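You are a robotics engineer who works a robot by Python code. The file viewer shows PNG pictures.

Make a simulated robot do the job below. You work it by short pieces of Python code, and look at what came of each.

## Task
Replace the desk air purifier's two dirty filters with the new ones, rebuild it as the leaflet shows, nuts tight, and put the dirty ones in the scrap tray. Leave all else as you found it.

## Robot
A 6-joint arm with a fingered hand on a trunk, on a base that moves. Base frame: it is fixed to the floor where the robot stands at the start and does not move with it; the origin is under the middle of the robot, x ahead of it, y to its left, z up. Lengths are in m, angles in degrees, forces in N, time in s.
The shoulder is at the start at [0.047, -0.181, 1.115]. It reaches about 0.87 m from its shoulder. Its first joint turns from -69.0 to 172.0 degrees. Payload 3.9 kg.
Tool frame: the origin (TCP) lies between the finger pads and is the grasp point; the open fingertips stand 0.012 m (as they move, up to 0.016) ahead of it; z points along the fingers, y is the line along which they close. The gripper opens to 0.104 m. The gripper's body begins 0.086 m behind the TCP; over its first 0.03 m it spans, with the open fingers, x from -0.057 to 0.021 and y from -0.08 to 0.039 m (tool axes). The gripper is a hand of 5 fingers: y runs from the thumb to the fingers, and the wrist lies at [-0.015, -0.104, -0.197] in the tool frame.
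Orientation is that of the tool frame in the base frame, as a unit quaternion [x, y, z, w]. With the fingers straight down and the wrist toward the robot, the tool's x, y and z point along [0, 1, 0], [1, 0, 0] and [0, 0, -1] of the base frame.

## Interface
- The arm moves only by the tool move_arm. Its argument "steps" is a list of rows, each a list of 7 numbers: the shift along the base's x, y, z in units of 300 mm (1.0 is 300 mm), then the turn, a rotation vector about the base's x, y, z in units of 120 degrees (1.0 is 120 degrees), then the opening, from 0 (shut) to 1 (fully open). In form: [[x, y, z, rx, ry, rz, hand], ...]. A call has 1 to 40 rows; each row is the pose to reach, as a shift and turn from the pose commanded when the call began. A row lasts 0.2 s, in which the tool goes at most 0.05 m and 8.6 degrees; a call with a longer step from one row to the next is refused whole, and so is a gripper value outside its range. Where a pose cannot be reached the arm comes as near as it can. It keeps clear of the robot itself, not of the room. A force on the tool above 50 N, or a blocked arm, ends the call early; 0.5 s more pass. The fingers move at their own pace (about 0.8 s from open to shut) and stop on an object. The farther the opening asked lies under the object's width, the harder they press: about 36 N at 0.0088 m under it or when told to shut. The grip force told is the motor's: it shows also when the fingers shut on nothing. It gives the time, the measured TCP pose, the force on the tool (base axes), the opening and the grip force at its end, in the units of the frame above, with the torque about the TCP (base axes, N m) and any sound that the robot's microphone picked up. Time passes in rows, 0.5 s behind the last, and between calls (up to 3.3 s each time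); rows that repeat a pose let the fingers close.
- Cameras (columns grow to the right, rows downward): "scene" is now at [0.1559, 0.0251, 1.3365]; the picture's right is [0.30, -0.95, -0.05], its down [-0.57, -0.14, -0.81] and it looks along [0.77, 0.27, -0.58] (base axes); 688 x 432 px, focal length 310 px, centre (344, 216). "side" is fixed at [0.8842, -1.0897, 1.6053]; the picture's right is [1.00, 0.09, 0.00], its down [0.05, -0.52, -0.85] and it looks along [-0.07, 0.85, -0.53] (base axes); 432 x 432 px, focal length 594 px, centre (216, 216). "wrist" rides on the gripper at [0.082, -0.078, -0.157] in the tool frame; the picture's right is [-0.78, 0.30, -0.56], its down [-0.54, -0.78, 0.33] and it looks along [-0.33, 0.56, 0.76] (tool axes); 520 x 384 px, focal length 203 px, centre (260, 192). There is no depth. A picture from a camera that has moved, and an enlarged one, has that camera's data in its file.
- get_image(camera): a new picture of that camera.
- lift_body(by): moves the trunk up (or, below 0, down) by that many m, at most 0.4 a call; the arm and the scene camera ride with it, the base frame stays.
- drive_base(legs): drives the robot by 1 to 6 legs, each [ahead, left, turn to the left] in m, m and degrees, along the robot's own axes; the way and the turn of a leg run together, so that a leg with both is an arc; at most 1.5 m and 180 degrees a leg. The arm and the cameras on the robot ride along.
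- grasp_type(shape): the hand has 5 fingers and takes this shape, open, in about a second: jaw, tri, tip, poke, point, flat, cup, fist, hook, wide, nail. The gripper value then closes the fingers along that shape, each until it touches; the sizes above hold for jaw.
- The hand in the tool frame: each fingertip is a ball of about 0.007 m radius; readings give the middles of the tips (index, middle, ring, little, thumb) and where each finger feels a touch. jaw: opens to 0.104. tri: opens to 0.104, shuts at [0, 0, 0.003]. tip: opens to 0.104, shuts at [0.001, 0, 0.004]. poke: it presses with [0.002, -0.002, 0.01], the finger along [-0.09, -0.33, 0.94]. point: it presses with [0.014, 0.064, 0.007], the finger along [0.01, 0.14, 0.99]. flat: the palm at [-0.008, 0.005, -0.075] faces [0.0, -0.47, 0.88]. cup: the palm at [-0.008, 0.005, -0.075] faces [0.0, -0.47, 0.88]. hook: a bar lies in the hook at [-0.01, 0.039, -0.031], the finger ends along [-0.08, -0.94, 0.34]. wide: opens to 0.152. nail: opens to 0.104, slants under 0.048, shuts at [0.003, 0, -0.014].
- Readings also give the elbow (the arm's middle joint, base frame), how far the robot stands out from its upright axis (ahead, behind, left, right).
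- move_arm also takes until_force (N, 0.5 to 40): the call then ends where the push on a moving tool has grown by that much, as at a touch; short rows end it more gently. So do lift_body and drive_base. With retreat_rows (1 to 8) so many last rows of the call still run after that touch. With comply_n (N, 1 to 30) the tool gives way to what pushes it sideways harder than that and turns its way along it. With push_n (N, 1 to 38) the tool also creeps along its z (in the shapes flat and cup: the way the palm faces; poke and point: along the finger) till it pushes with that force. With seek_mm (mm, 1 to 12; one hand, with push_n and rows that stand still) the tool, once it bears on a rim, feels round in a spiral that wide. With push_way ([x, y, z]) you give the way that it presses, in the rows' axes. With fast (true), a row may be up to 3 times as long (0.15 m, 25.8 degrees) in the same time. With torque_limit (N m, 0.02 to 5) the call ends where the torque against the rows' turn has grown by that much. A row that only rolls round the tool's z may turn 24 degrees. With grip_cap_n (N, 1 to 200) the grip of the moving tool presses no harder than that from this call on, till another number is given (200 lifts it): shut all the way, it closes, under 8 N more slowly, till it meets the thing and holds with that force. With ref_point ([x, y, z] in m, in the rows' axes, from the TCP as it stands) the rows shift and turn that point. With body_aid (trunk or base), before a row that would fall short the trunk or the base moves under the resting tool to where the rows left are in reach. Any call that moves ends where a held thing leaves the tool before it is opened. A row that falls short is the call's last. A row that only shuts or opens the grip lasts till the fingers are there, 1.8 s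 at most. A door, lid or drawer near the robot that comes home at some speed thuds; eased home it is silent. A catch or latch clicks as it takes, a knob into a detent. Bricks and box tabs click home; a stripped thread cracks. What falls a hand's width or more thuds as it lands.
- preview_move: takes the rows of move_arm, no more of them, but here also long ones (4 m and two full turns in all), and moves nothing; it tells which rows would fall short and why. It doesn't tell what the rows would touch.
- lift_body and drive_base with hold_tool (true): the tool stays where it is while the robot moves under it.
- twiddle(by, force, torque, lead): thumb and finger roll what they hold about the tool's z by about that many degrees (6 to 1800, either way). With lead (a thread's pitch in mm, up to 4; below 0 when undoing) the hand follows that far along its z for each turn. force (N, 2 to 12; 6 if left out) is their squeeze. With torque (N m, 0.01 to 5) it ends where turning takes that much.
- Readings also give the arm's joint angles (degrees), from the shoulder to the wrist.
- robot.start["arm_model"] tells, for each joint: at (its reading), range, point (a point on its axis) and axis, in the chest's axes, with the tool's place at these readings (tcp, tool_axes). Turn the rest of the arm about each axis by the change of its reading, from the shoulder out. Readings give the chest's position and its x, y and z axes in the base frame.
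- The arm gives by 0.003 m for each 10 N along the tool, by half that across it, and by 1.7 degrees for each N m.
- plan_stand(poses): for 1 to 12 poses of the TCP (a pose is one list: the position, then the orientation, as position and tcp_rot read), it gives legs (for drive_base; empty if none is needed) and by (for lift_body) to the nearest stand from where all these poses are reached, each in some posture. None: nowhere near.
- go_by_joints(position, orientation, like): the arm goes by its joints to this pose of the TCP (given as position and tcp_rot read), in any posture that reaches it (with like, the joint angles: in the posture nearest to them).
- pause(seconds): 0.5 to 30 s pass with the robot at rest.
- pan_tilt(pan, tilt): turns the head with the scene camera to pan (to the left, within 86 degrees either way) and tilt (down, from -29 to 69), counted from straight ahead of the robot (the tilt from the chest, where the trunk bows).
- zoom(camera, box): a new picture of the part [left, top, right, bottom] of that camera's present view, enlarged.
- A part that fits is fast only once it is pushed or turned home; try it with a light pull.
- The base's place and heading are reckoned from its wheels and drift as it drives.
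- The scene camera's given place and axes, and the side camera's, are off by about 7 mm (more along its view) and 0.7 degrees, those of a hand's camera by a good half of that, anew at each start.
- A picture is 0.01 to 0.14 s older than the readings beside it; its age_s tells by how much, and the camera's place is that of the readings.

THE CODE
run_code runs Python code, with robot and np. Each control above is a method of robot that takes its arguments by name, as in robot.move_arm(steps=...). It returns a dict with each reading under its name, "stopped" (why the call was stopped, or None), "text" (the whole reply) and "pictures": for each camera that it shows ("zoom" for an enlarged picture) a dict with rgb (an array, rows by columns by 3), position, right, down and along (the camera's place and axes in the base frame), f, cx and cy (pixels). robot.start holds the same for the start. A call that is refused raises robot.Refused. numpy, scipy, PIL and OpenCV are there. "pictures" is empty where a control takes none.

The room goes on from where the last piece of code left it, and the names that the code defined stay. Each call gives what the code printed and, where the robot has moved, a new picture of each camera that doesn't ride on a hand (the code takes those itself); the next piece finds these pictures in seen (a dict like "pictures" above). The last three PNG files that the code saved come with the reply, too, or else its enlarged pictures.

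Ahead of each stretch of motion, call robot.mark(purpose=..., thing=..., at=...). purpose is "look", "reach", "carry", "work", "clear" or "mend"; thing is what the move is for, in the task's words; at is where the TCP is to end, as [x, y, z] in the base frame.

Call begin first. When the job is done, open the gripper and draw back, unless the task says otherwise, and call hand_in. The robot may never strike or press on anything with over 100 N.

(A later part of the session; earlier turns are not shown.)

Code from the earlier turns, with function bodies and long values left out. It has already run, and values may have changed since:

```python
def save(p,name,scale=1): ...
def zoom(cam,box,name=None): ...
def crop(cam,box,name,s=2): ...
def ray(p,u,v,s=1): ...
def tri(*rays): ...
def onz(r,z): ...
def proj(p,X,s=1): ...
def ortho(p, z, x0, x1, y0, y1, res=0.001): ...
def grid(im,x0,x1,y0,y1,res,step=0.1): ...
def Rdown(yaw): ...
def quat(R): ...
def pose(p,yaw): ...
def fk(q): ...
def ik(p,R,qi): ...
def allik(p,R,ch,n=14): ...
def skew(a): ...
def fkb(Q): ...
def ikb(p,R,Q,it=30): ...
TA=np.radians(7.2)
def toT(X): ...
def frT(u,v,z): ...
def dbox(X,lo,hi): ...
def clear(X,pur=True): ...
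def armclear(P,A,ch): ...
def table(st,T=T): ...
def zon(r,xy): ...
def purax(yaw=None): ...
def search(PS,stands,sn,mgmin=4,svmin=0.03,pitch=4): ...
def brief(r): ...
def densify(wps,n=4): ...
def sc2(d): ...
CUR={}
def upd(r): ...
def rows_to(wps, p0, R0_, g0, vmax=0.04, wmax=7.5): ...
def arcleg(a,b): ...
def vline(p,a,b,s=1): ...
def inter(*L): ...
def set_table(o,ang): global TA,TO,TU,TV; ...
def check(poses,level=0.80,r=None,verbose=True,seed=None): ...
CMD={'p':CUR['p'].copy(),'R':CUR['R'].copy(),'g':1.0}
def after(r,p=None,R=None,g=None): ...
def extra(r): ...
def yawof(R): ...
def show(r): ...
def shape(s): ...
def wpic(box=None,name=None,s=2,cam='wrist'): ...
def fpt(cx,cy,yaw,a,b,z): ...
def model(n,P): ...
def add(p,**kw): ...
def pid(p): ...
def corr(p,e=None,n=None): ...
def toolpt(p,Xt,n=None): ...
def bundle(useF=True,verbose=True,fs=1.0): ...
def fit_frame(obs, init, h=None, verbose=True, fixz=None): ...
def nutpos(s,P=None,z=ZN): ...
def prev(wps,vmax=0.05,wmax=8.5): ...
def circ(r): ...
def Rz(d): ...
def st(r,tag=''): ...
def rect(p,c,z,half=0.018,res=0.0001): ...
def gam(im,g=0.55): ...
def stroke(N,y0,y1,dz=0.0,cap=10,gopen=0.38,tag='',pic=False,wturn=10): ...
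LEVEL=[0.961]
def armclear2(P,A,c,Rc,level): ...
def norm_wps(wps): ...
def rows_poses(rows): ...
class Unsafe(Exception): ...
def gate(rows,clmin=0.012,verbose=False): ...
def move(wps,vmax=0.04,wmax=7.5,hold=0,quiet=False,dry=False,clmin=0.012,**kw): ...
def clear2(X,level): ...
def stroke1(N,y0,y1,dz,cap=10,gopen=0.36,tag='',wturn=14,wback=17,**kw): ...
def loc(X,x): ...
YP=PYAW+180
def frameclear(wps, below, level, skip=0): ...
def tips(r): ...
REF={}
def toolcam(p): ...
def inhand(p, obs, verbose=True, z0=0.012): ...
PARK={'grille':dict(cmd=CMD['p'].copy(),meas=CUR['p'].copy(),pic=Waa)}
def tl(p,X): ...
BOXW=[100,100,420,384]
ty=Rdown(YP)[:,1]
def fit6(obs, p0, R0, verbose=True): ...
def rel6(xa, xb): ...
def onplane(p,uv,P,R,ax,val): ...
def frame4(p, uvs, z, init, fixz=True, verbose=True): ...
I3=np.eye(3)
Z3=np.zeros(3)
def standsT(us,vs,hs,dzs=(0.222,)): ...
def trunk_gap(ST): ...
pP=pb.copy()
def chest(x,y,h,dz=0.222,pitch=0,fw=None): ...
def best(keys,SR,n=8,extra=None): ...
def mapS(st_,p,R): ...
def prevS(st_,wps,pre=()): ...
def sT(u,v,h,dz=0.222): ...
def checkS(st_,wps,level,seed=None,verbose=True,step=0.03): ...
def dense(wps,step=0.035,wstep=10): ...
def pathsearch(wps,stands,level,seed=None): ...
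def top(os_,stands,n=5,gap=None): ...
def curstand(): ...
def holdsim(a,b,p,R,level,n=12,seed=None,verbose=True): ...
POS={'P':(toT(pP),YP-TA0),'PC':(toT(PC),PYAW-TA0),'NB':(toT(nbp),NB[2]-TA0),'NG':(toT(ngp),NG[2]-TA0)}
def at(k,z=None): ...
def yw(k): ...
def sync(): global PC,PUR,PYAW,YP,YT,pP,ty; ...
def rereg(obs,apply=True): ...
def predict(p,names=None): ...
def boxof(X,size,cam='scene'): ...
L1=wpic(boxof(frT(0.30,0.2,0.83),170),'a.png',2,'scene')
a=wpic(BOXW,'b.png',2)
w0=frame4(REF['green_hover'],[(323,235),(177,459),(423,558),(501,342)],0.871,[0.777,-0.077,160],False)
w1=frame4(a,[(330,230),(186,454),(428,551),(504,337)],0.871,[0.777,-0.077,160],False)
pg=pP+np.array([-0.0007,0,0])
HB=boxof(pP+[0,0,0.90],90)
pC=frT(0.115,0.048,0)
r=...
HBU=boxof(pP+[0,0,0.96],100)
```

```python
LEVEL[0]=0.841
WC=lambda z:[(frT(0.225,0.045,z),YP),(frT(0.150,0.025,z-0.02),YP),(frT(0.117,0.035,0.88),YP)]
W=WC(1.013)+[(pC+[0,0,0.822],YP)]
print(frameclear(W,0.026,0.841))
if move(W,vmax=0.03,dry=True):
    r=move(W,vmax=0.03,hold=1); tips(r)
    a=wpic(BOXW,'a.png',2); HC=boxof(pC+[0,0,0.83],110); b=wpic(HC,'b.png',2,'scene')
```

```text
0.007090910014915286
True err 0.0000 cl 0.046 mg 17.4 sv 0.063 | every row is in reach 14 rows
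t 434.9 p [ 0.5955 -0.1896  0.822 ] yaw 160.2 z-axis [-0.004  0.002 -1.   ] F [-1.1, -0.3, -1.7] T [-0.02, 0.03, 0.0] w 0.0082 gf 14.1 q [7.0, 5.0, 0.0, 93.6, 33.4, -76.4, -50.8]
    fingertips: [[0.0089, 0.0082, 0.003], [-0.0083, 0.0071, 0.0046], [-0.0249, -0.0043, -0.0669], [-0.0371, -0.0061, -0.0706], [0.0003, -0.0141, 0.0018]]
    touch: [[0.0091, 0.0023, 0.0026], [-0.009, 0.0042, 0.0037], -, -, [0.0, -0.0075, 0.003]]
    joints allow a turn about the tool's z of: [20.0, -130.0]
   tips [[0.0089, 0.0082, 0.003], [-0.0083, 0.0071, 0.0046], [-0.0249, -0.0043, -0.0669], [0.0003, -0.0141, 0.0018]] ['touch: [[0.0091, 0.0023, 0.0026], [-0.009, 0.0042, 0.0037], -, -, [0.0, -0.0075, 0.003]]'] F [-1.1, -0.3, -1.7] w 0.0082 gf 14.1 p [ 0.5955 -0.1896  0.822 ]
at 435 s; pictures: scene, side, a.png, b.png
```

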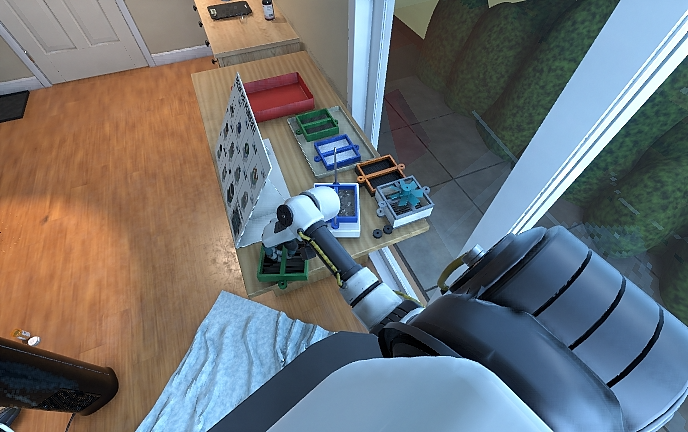

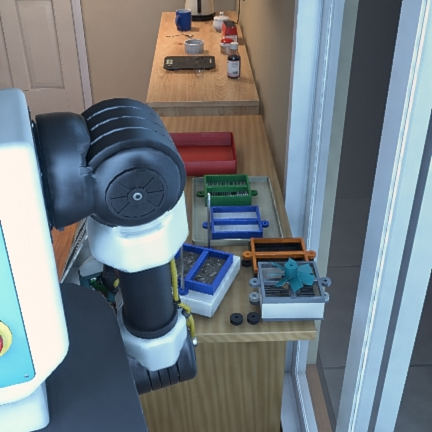

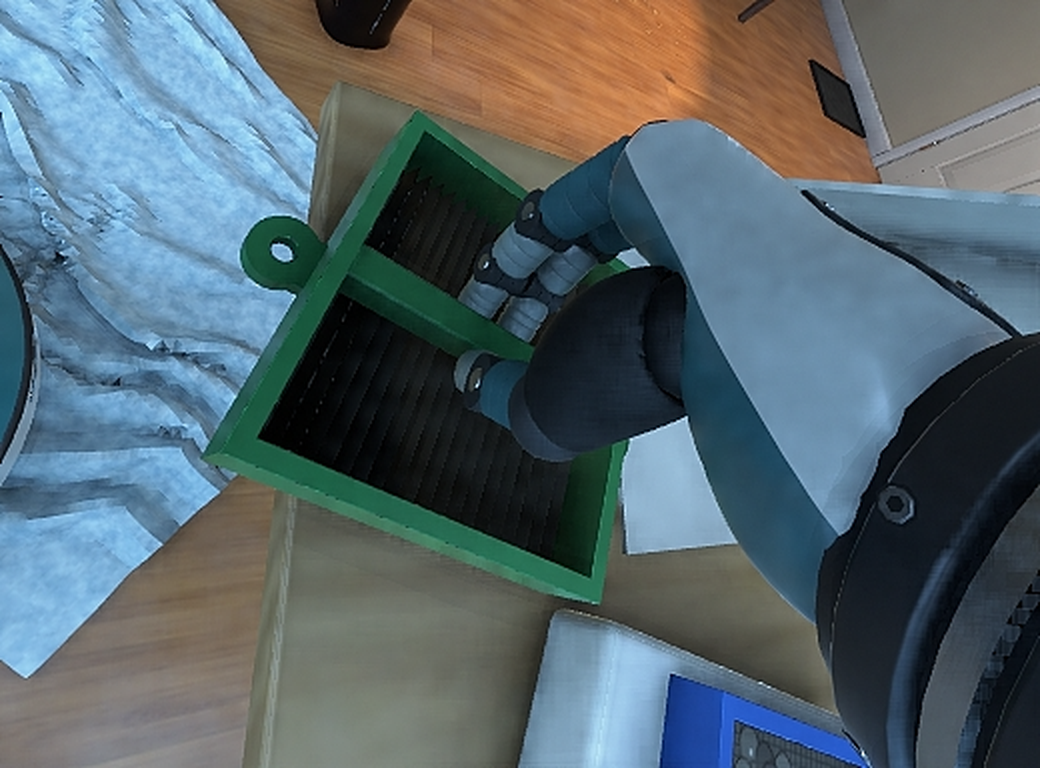

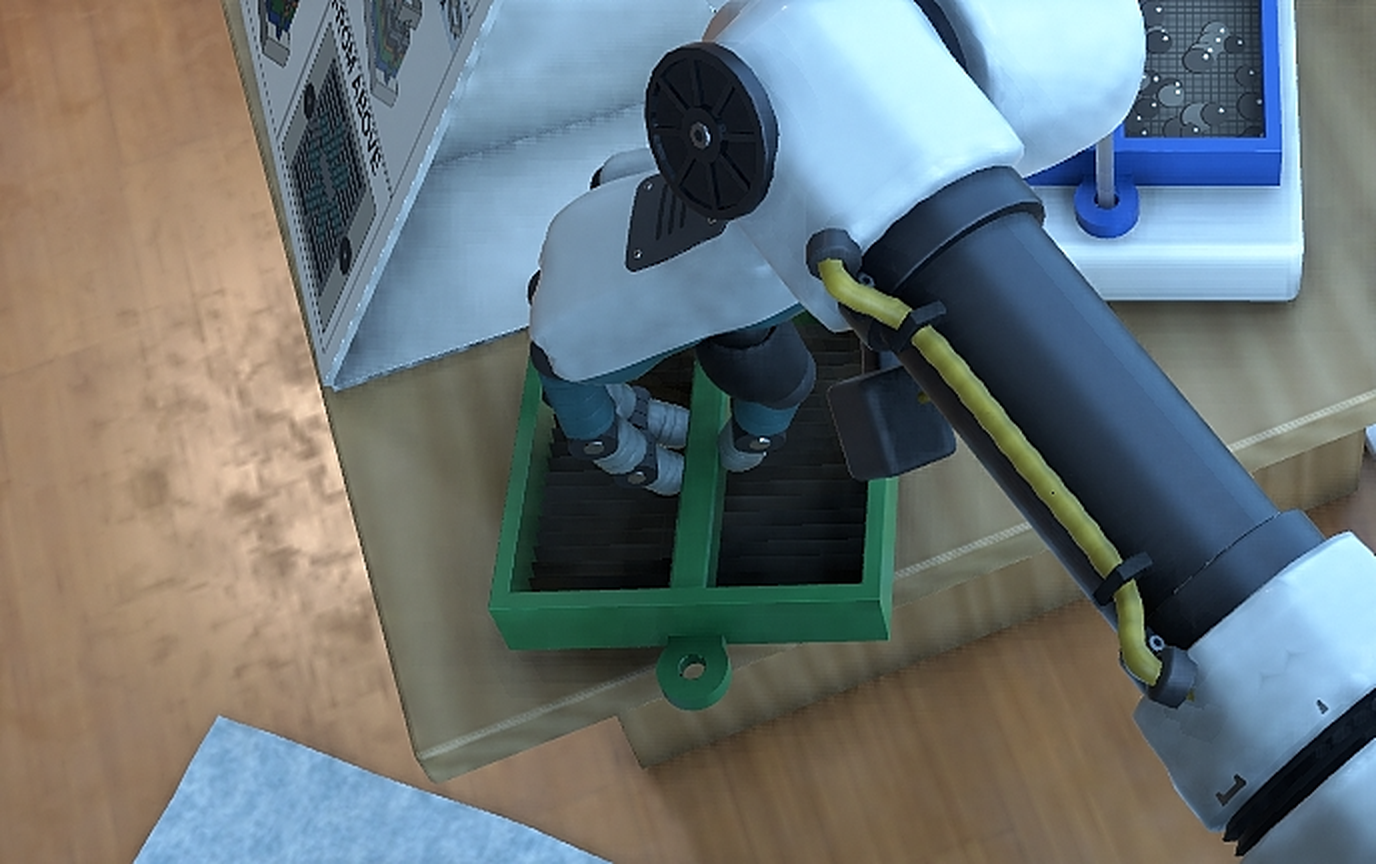

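```python
r=move([(pC+[0,0,0.799],YP)],vmax=0.005,until_force=3); tips(r)
a=wpic(BOXW,'a.png',2); b=wpic(HC,'b.png',2,'scene')
```

```text
t 436.4 p [ 0.5957 -0.1904  0.8056] yaw 160.0 z-axis [-0.004  0.002 -1.   ] F [0.7, -0.6, 0.1] T [0.01, -0.02, 0.0] w 0.0079 gf 13.9 q [7.1, 4.8, 0.0, 90.8, 33.5, -74.1, -52.4]
    fingertips: [[0.0089, 0.0082, 0.003], [-0.0083, 0.0071, 0.0046], [-0.0249, -0.0043, -0.0669], [-0.0371, -0.0061, -0.0706], [0.0001, -0.0141, 0.0032]]
    touch: [[0.009, 0.0028, 0.0025], [-0.0097, 0.0046, 0.0042], -, -, [0.0005, -0.0086, 0.0035]]
    joints allow a turn about the tool's z of: [20.0, -130.0]
    stopped in row 5: the force on the tool changed by as much as was asked; the commanded pose now lies on the row's line, as far along as the tool got
   tips [[0.0089, 0.0082, 0.003], [-0.0083, 0.0071, 0.0046], [-0.0249, -0.0043, -0.0669], [0.0001, -0.0141, 0.0032]] ['touch: [[0.009, 0.0028, 0.0025], [-0.0097, 0.0046, 0.0042], -, -, [0.0005, -0.0086, 0.0035]]'] F [0.7, -0.6, 0.1] w 0.0079 gf 13.9 p [ 0.5957 -0.1904  0.8056]
at 436 s; pictures: scene, side, a.png, b.png
```

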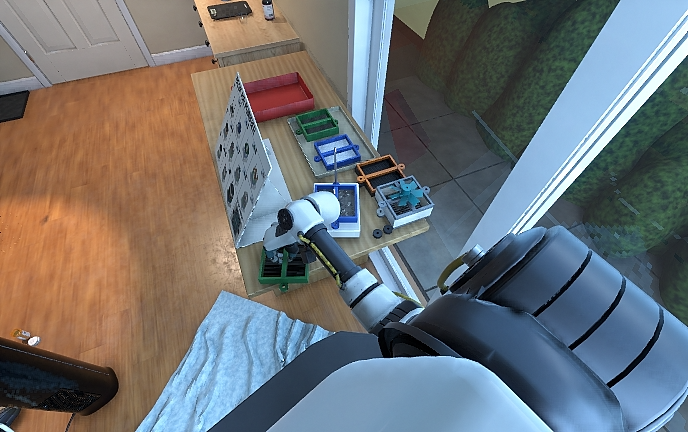

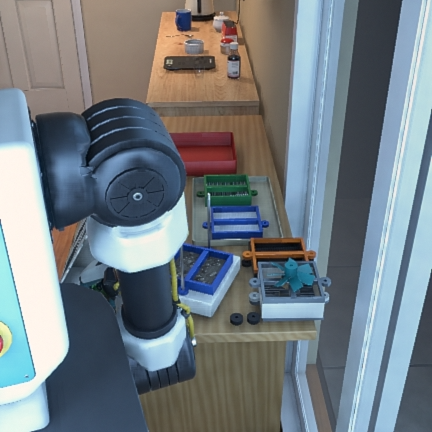

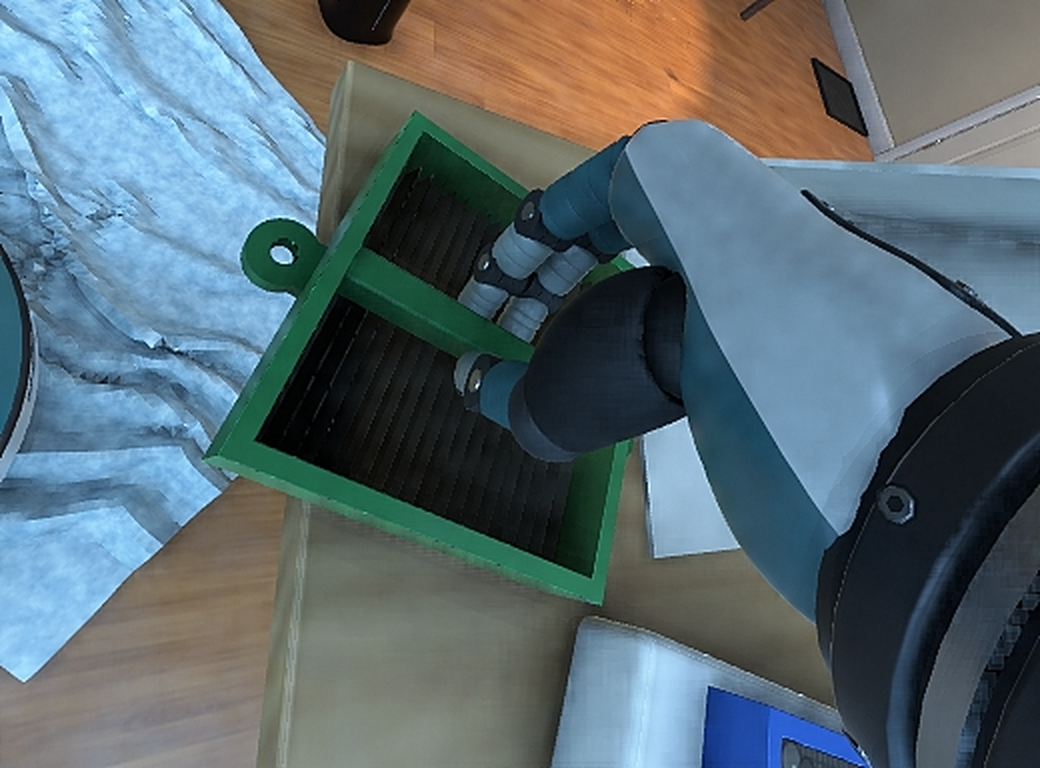

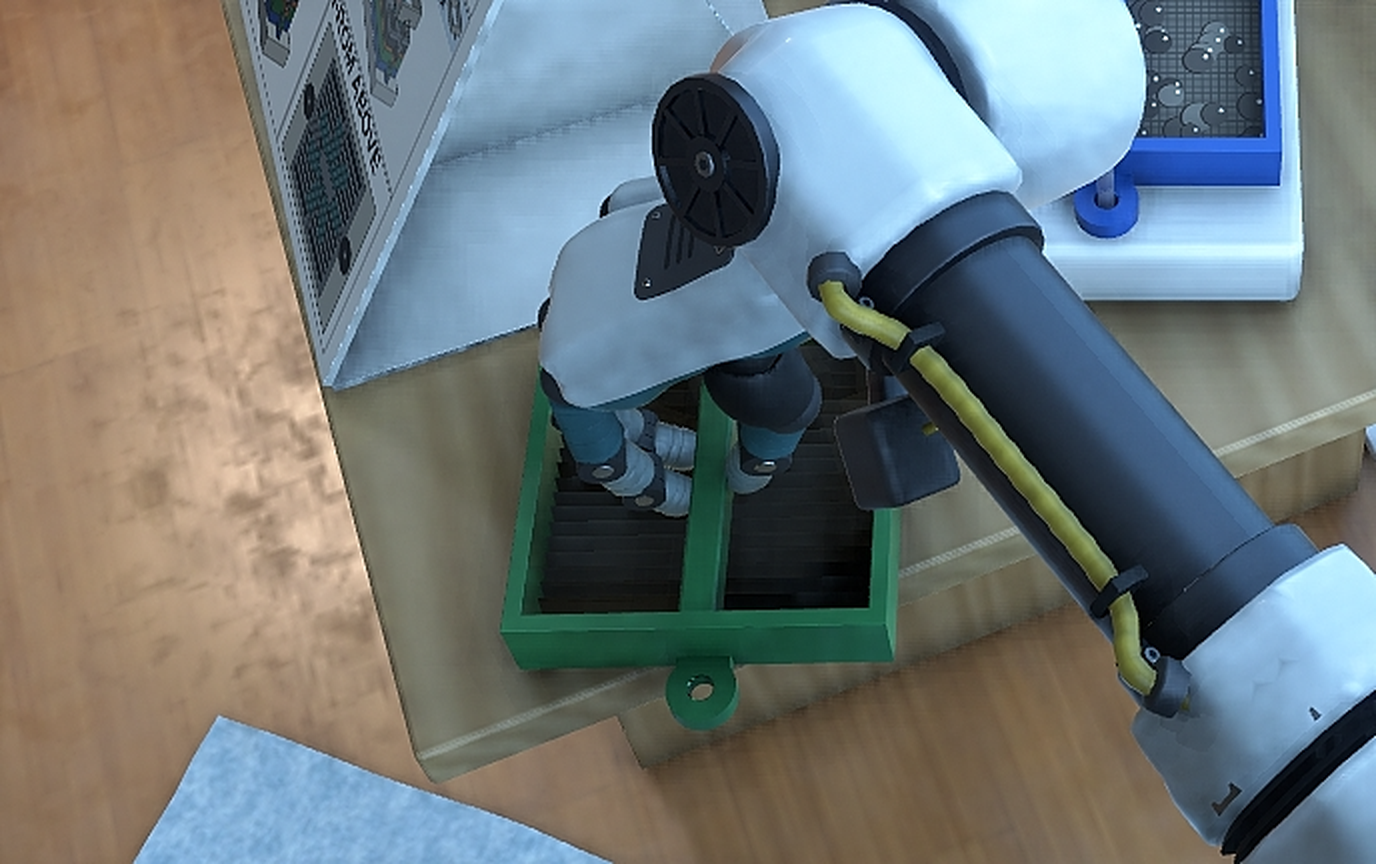

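```python
POS['dgreen']=(toT(CUR['p']),yawof(CUR['R'])-np.degrees(TA)); PARK['dgreen']=dict(pic=a,meas=CUR['p'].copy())
pc_=CMD['p'].copy()
robot.mark(purpose='clear',thing='dirty green filter',at=[float(v) for v in pc_+[0,0,0.05]])
r=move([(pc_,CMD['R'],0.28)],quiet=True); tips(r)
robot.mark(purpose='reach',thing='dirty blue filter',at=[pg[0],pg[1],0.838])
pg2=pg-ty*0.001
W=[(pc_+[0,0,0.035],YP),(frT(0.135,0.045,0.93),YP),(frT(0.20,0.07,0.995),YP),(frT(0.27,0.13,0.995),YP),(pg2+[0,0,0.965],YP),(pg2+[0,0,0.858],YP)]
if move(W,dry=True):
    r=move(W,vmax=0.035); tips(r)
    a=wpic(BOXW,'a.png',2); b=wpic(HB,'b.png',2,'scene')
```

```text
tips [[0.0091, 0.0227, 0.003], [-0.0089, 0.0222, 0.004], [-0.0251, -0.0078, -0.0562], [0.0003, -0.0231, 0.0029]] [] F [-0.11, -0.12, 0.17] w 0.0307 gf 0.0 p [ 0.5957 -0.1905  0.8057]
True err 0.0000 cl 0.053 mg 23.5 sv 0.076 | every row is in reach 15 rows
t 441.8 p [ 0.7767 -0.0795  0.8556] yaw 160.2 z-axis [ 0.004 -0.002 -1.   ] F [0.4, -0.7, -0.4] T [-0.01, 0.01, -0.03] w 0.0307 gf 0.0 q [21.7, 31.1, 0.0, 70.1, 60.9, -76.6, -63.1]
    fingertips: [[0.0091, 0.0227, 0.003], [-0.0089, 0.0222, 0.004], [-0.0246, -0.0067, -0.0541], [-0.0361, -0.0086, -0.0615], [0.0003, -0.0231, 0.0029]]
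    joints allow a turn about the tool's z of: [190.0, -30.0]
   tips [[0.0091, 0.0227, 0.003], [-0.0089, 0.0222, 0.004], [-0.0246, -0.0067, -0.0541], [0.0003, -0.0231, 0.0029]] [] F [0.4, -0.7, -0.4] w 0.0307 gf 0.0 p [ 0.7767 -0.0795  0.8556]
at 442 s; pictures: scene, side, a.png, b.png
```

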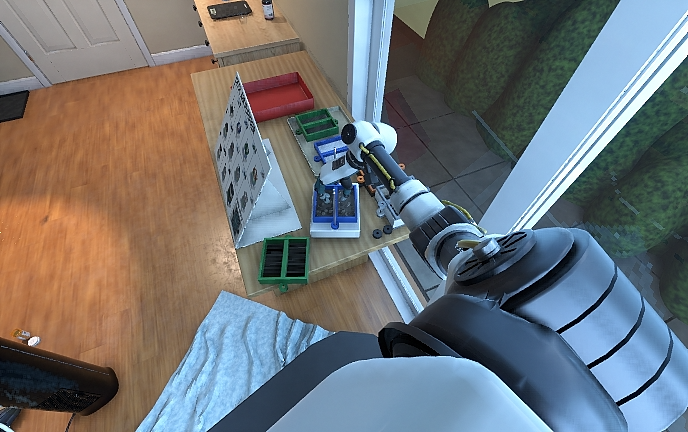

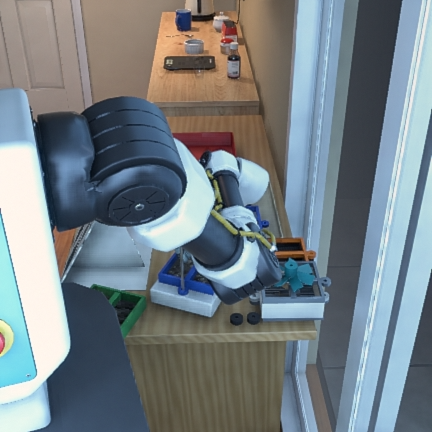

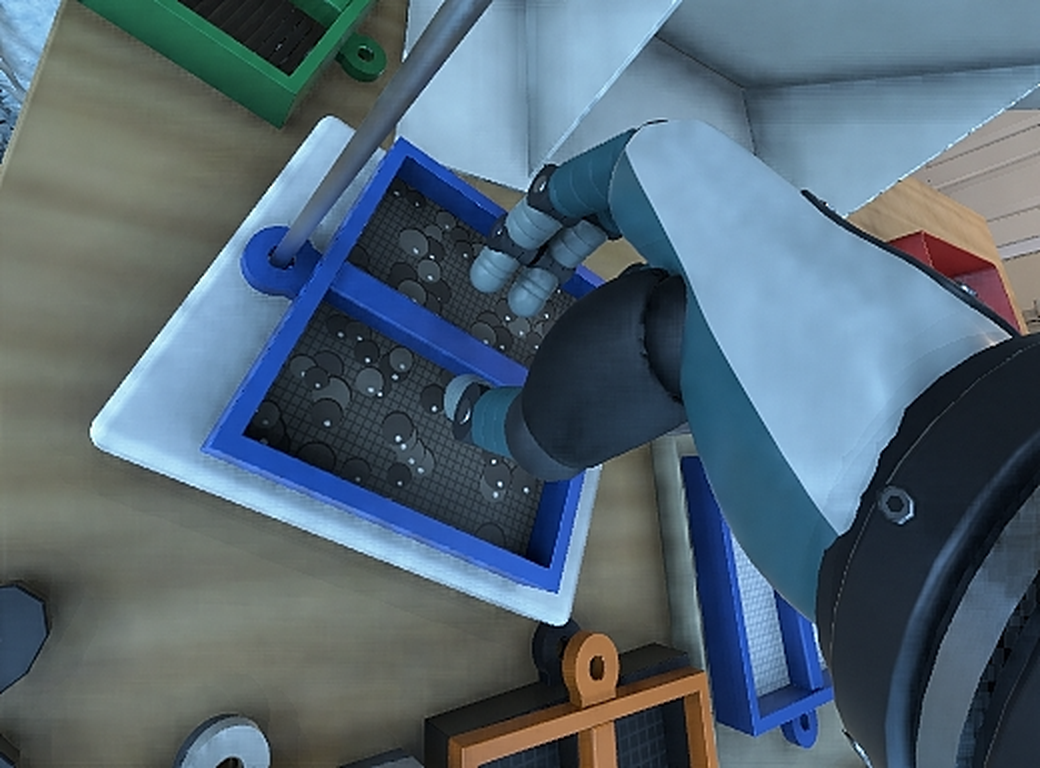

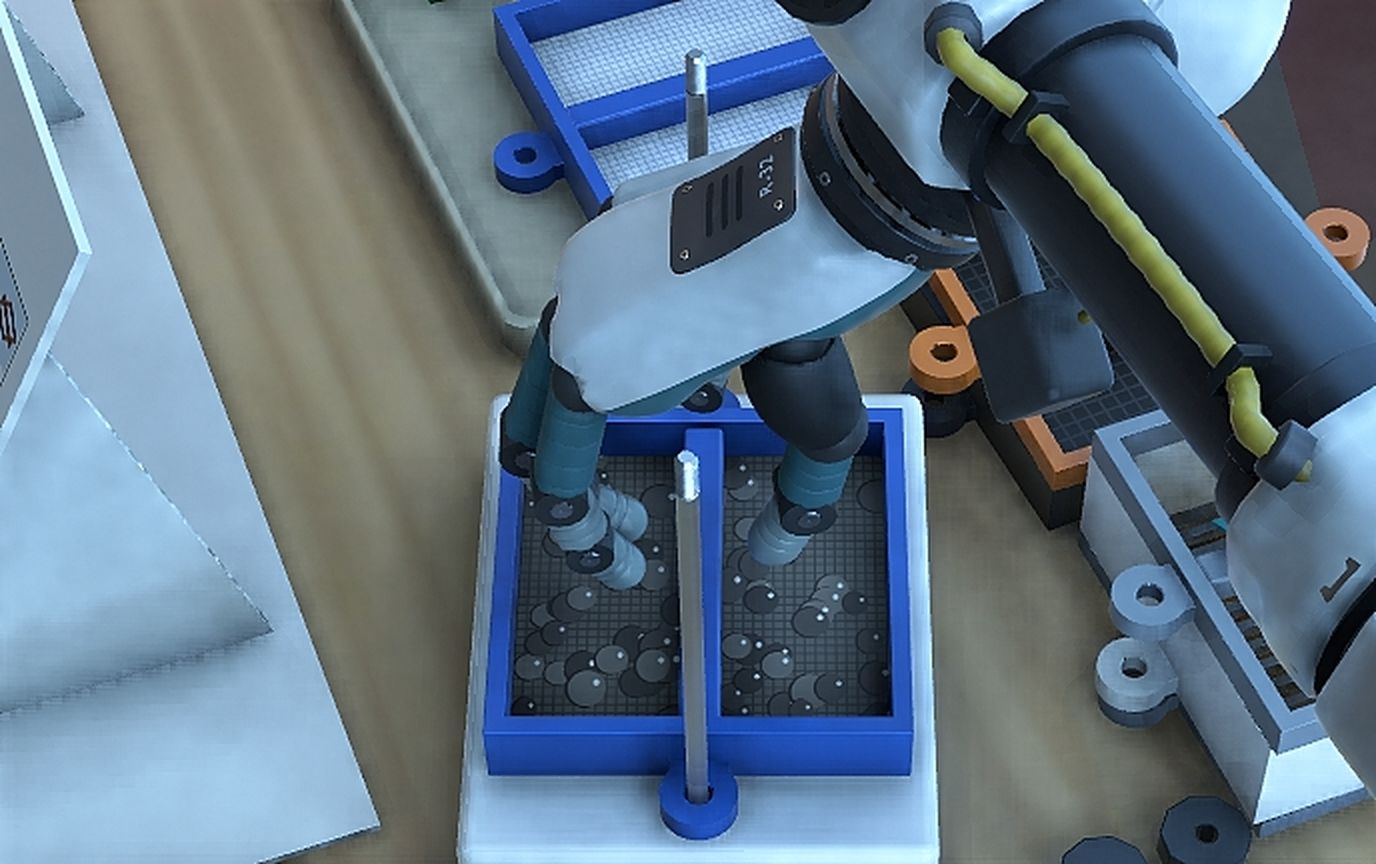

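```python
pg2=pg-ty*0.002
r=move([(pg2+[0,0,0.8385],YP,0.28)],vmax=0.005,until_force=2.5,quiet=True); tips(r)
pz=CMD['p'].copy()
if r['stopped']: pz[2]+=0.001
r=move([(pz,YP,0.0)],hold=3,grip_cap_n=14); tips(r)
REF['blue_on']=wpic(BOXW,'a.png',2); b=wpic(HB,'b.png',2,'scene')
```

```text
tips [[0.0091, 0.0227, 0.003], [-0.0089, 0.0222, 0.004], [-0.0246, -0.0067, -0.0541], [0.0003, -0.0231, 0.0029]] [] F [0.3, 0.5, -0.6] w 0.0307 gf 0.0 p [ 0.7804 -0.0787  0.8384]
t 445.1 p [ 0.7806 -0.0788  0.8385] yaw 160.2 z-axis [ 0.004 -0.002 -1.   ] F [0.6, 0.1, -0.5] T [0.01, -0.03, 0.04] w 0.0102 gf 14.0 q [22.4, 30.0, 0.0, 66.0, 60.5, -74.8, -66.2]
    mean force: [-0.03, -0.08, 0.13]
    fingertips: [[0.0072, 0.0112, 0.0028], [-0.009, 0.0115, 0.0023], [-0.0244, -0.0073, -0.061], [-0.036, -0.008, -0.0658], [0.0, -0.0096, 0.0023]]
    touch: [[0.0081, 0.0072, 0.003], [-0.0093, 0.0076, 0.0028], -, -, [-0.0001, -0.005, 0.001]]
    joints allow a turn about the tool's z of: [190.0, -30.0]
   tips [[0.0072, 0.0112, 0.0028], [-0.009, 0.0115, 0.0023], [-0.0244, -0.0073, -0.061], [0.0, -0.0096, 0.0023]] ['touch: [[0.0081, 0.0072, 0.003], [-0.0093, 0.0076, 0.0028], -, -, [-0.0001, -0.005, 0.001]]'] F [-0.03, -0.08, 0.13] w 0.0102 gf 14.0 p [ 0.7806 -0.0788  0.8385]
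at 445 s; pictures: scene, side, a.png, b.png
```

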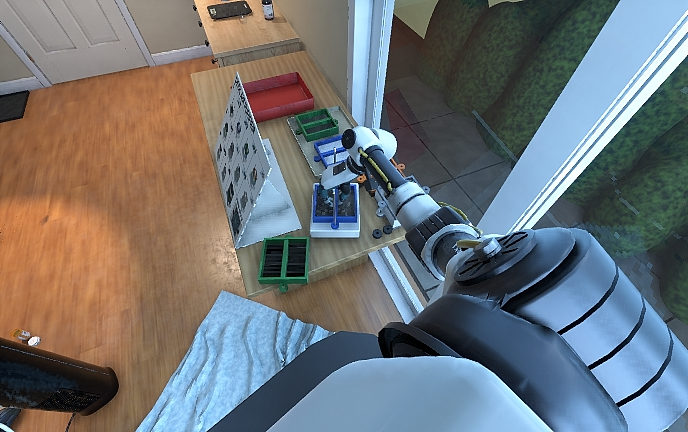

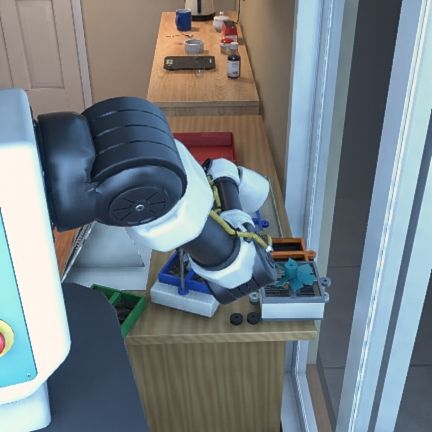

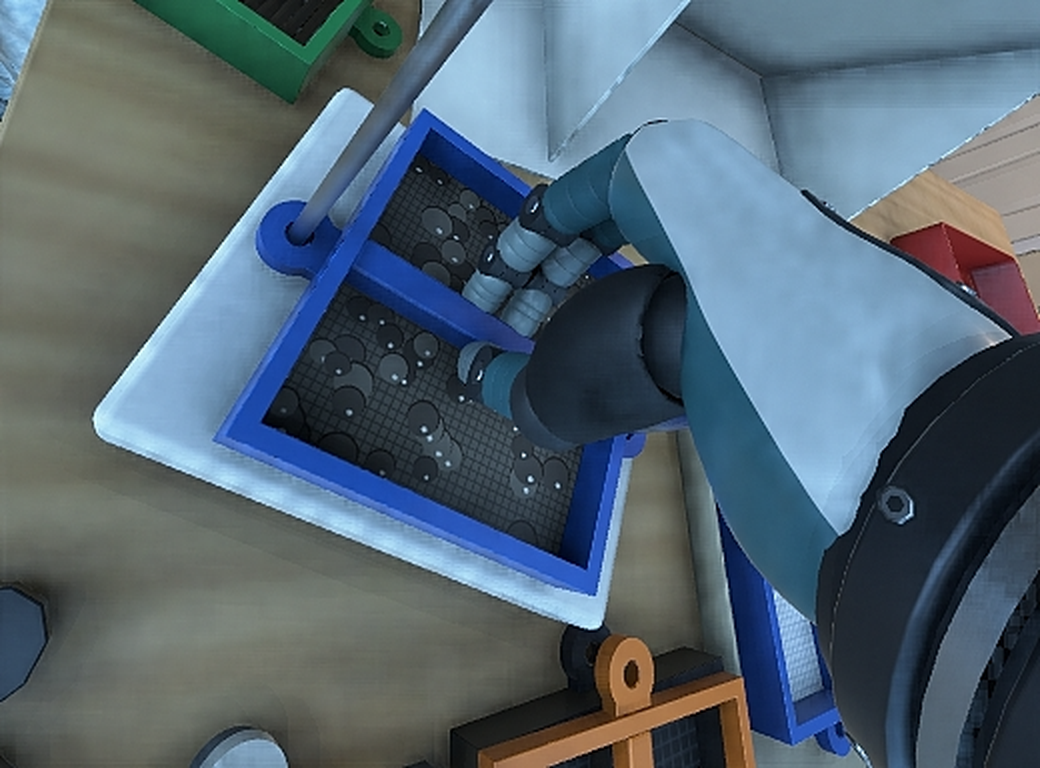

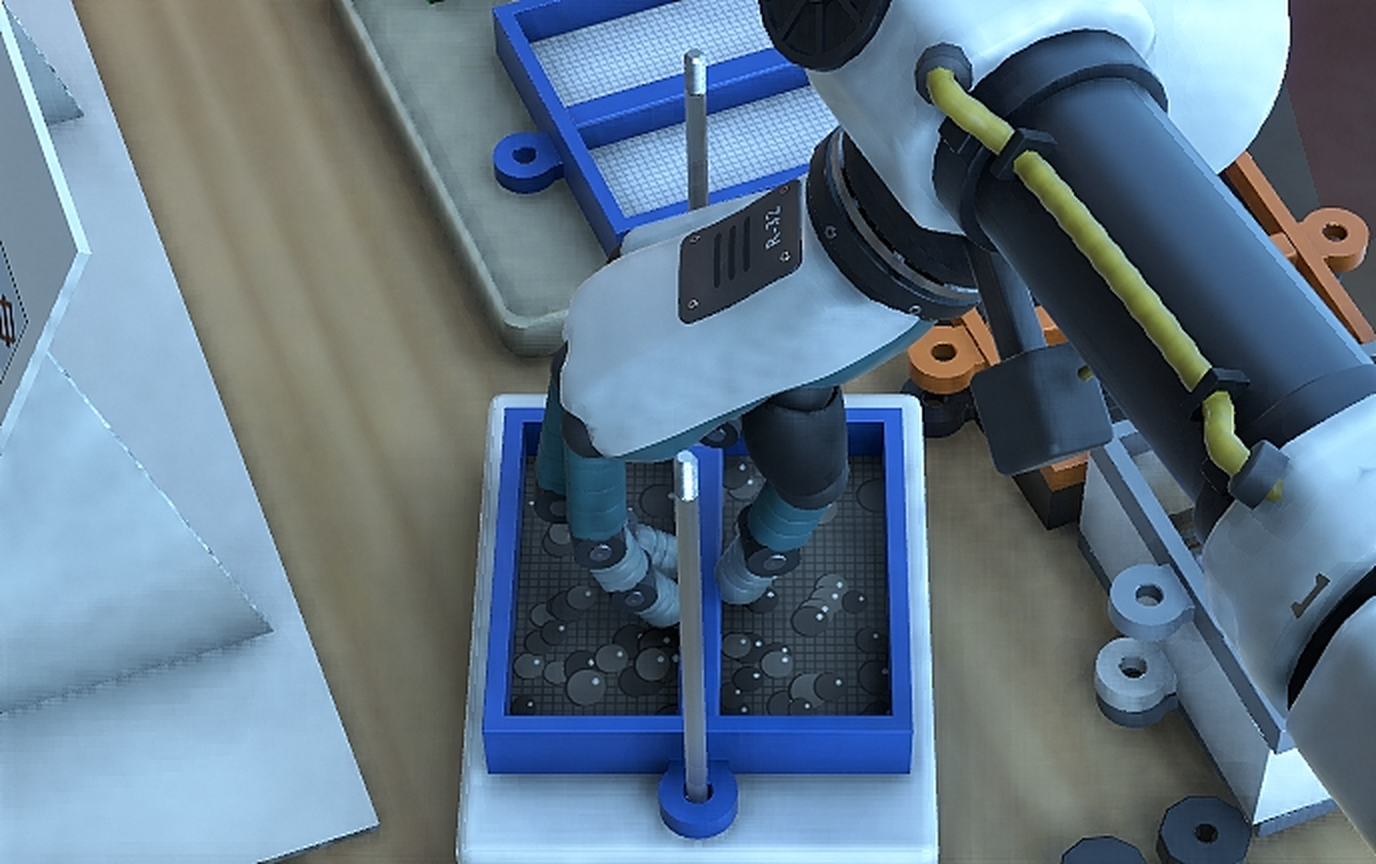

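```python
robot.mark(purpose='carry',thing='dirty blue filter',at=[float(v) for v in pC+[0,0,0.83]])
pl=pg2+ty*0.0005
r=move([(pl+[0,0,0.856],YP,0.0)],vmax=0.008,until_force=5,quiet=True); tips(r)
if not r['stopped']:
    r=move([(pl+[0,0,1.006],YP,0.0)],vmax=0.01,hold=2,until_force=5); tips(r)
REF['blue_up']=wpic(BOXW,'a.png',2); REF['blue_uph']=wpic(HBU,'b.png',2,'scene')
```

```text
tips [[0.0084, 0.0116, 0.0043], [-0.009, 0.0115, 0.0023], [-0.025, -0.0047, -0.0644], [0.0, -0.0096, 0.0023]] ['touch: [[0.0092, 0.0066, 0.0041], [-0.0087, 0.0076, 0.0026], -, -, [-0.0001, -0.005, 0.0021]]'] F [-0.9, 1.2, -1.1] w 0.0099 gf 14.6 p [ 0.7797 -0.0795  0.8548]
t 452.9 p [ 0.7792 -0.0792  1.0056] yaw 160.3 z-axis [ 0.004 -0.002 -1.   ] F [0.0, 0.6, -0.4] T [0.0, 0.02, -0.02] w 0.0095 gf 13.7 q [22.9, 41.8, 0.0, 91.3, 69.0, -88.2, -44.1]
    mean force: [-0.14, -0.14, -0.77]
    fingertips: [[0.0084, 0.0116, 0.0043], [-0.0082, 0.0117, 0.0029], [-0.0246, -0.0038, -0.0653], [-0.0363, -0.0055, -0.0708], [0.0002, -0.0102, 0.0017]]
    touch: [[0.0085, 0.0068, 0.0042], [-0.0076, 0.0069, 0.0034], -, -, [0.0001, -0.0041, 0.0026]]
    joints allow a turn about the tool's z of: [160.0, -40.0]
   tips [[0.0084, 0.0116, 0.0043], [-0.0082, 0.0117, 0.0029], [-0.0246, -0.0038, -0.0653], [0.0002, -0.0102, 0.0017]] ['touch: [[0.0085, 0.0068, 0.0042], [-0.0076, 0.0069, 0.0034], -, -, [0.0001, -0.0041, 0.0026]]'] F [-0.14, -0.14, -0.77] w 0.0095 gf 13.7 p [ 0.7792 -0.0792  1.0056]
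at 453 s; pictures: scene, side, a.png, b.png
```

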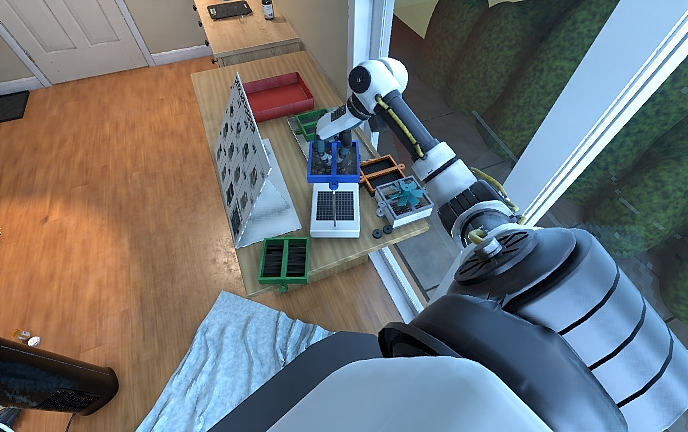

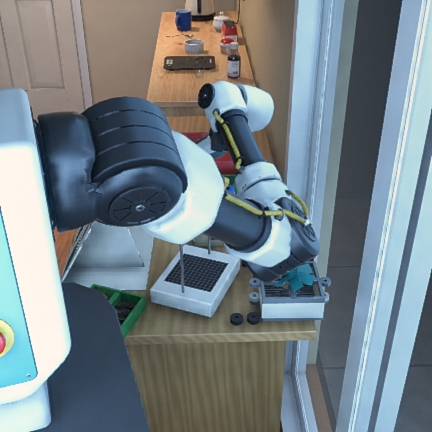

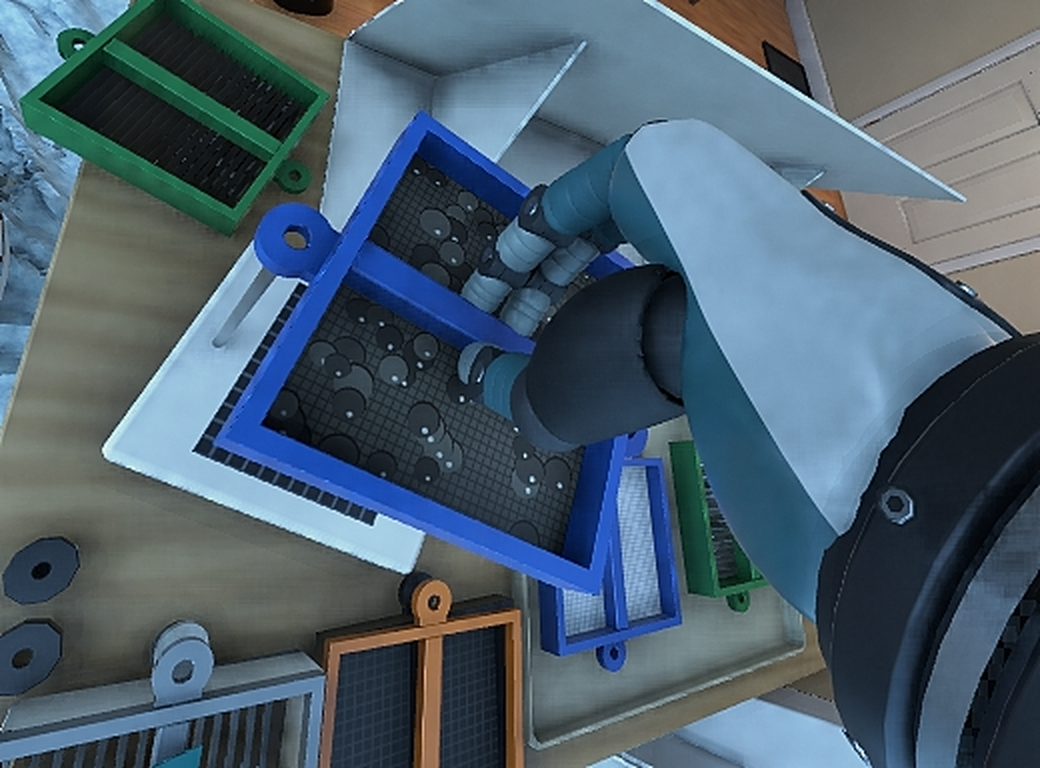

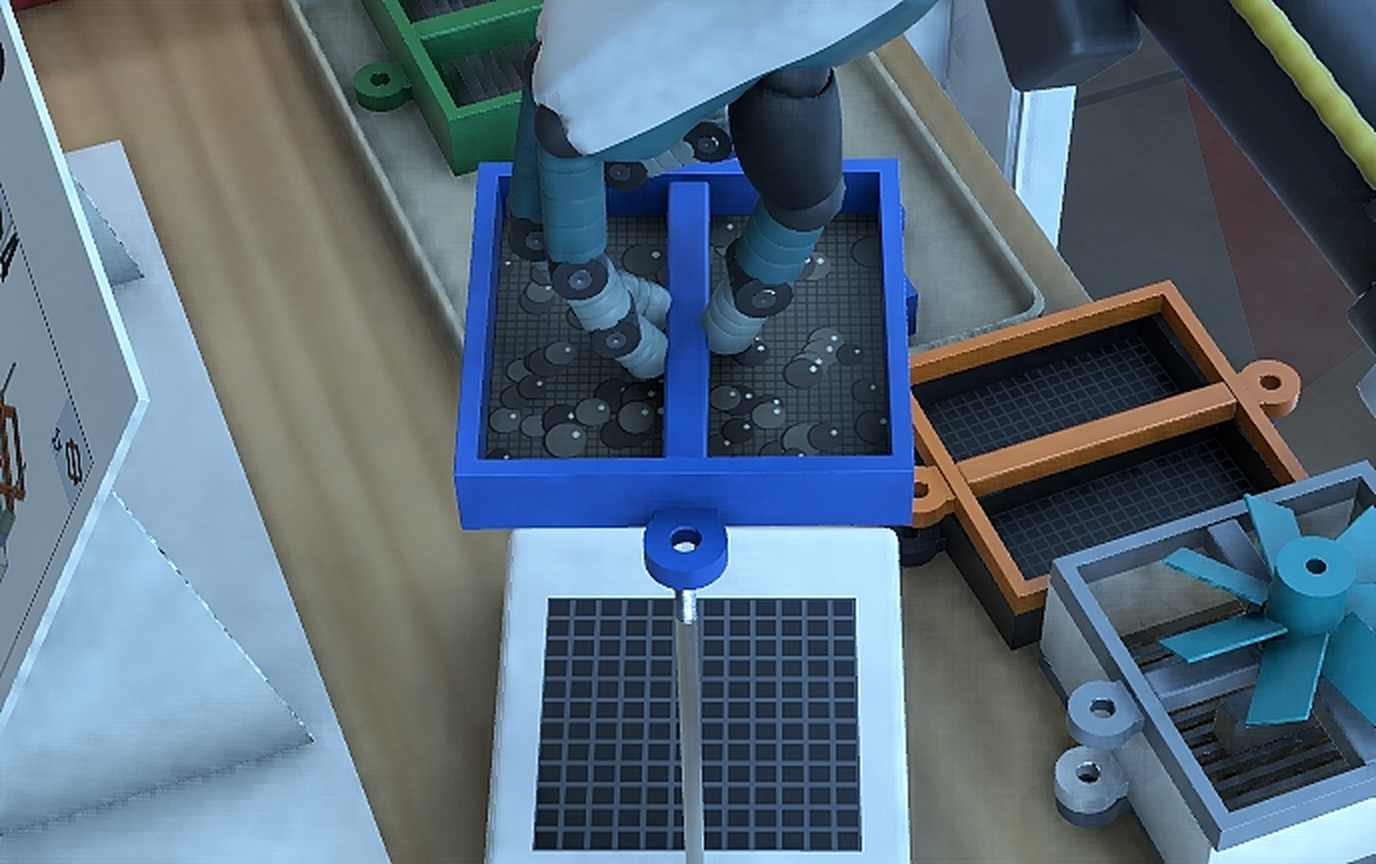

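```python
LEVEL[0]=0.819
pC2=pC-ty*0.003
W=WC(1.006)+[(pC2+[0,0,0.843],YP)]
print(frameclear(W,0.0195,0.819))
if move(W,vmax=0.03,dry=True):
    r=move(W,vmax=0.03,quiet=True); tips(r)
    c=wpic(BOXW,'c.png',2)
    r=move([(pC2+[0,0,0.824],YP)],vmax=0.004,until_force=3); tips(r)
    a=wpic(BOXW,'a.png',2); b=wpic(HC,'b.png',2,'scene')
```

```text
0.006593591531485088
True err 0.0000 cl 0.052 mg 17.9 sv 0.065 | every row is in reach 14 rows
   tips [[0.0084, 0.0126, 0.0037], [-0.0082, 0.0117, 0.0029], [-0.0246, -0.0038, -0.0653], [0.0002, -0.0102, 0.0017]] ['touch: [[0.009, 0.0066, 0.0047], [-0.008, 0.0067, 0.0019], -, -, [0.0003, -0.0051, 0.0024]]'] F [-0.6, 0.9, -1.1] w 0.0095 gf 13.8 p [ 0.5995 -0.1907  0.8429]
t 457.6 p [ 0.5996 -0.1922  0.8296] yaw 160.2 z-axis [ 0.004 -0.002 -1.   ] F [0.0, 0.0, -0.9] T [-0.02, 0.04, 0.0] w 0.0096 gf 13.8 q [6.9, 5.3, 0.0, 95.5, 33.2, -78.2, -49.6]
    fingertips: [[0.0084, 0.0126, 0.0037], [-0.0078, 0.0106, 0.0022], [-0.0246, -0.0038, -0.0653], [-0.0363, -0.0055, -0.0708], [0.0002, -0.0102, 0.0017]]
    touch: [[0.0087, 0.0065, 0.0044], [-0.0076, 0.0059, 0.0019], -, -, [0.0002, -0.0048, 0.0022]]
    joints allow a turn about the tool's z of: [20.0, -120.0]
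    stopped in row 5: the force on the tool changed by as much as was asked; the commanded pose now lies on the row's line, as far along as the tool got
   tips [[0.0084, 0.0126, 0.0037], [-0.0078, 0.0106, 0.0022], [-0.0246, -0.0038, -0.0653], [0.0002, -0.0102, 0.0017]] ['touch: [[0.0087, 0.0065, 0.0044], [-0.0076, 0.0059, 0.0019], -, -, [0.0002, -0.0048, 0.0022]]'] F [0.0, 0.0, -0.9] w 0.0096 gf 13.8 p [ 0.5996 -0.1922  0.8296]
at 458 s; pictures: scene, side, c.png, a.png, b.png
```

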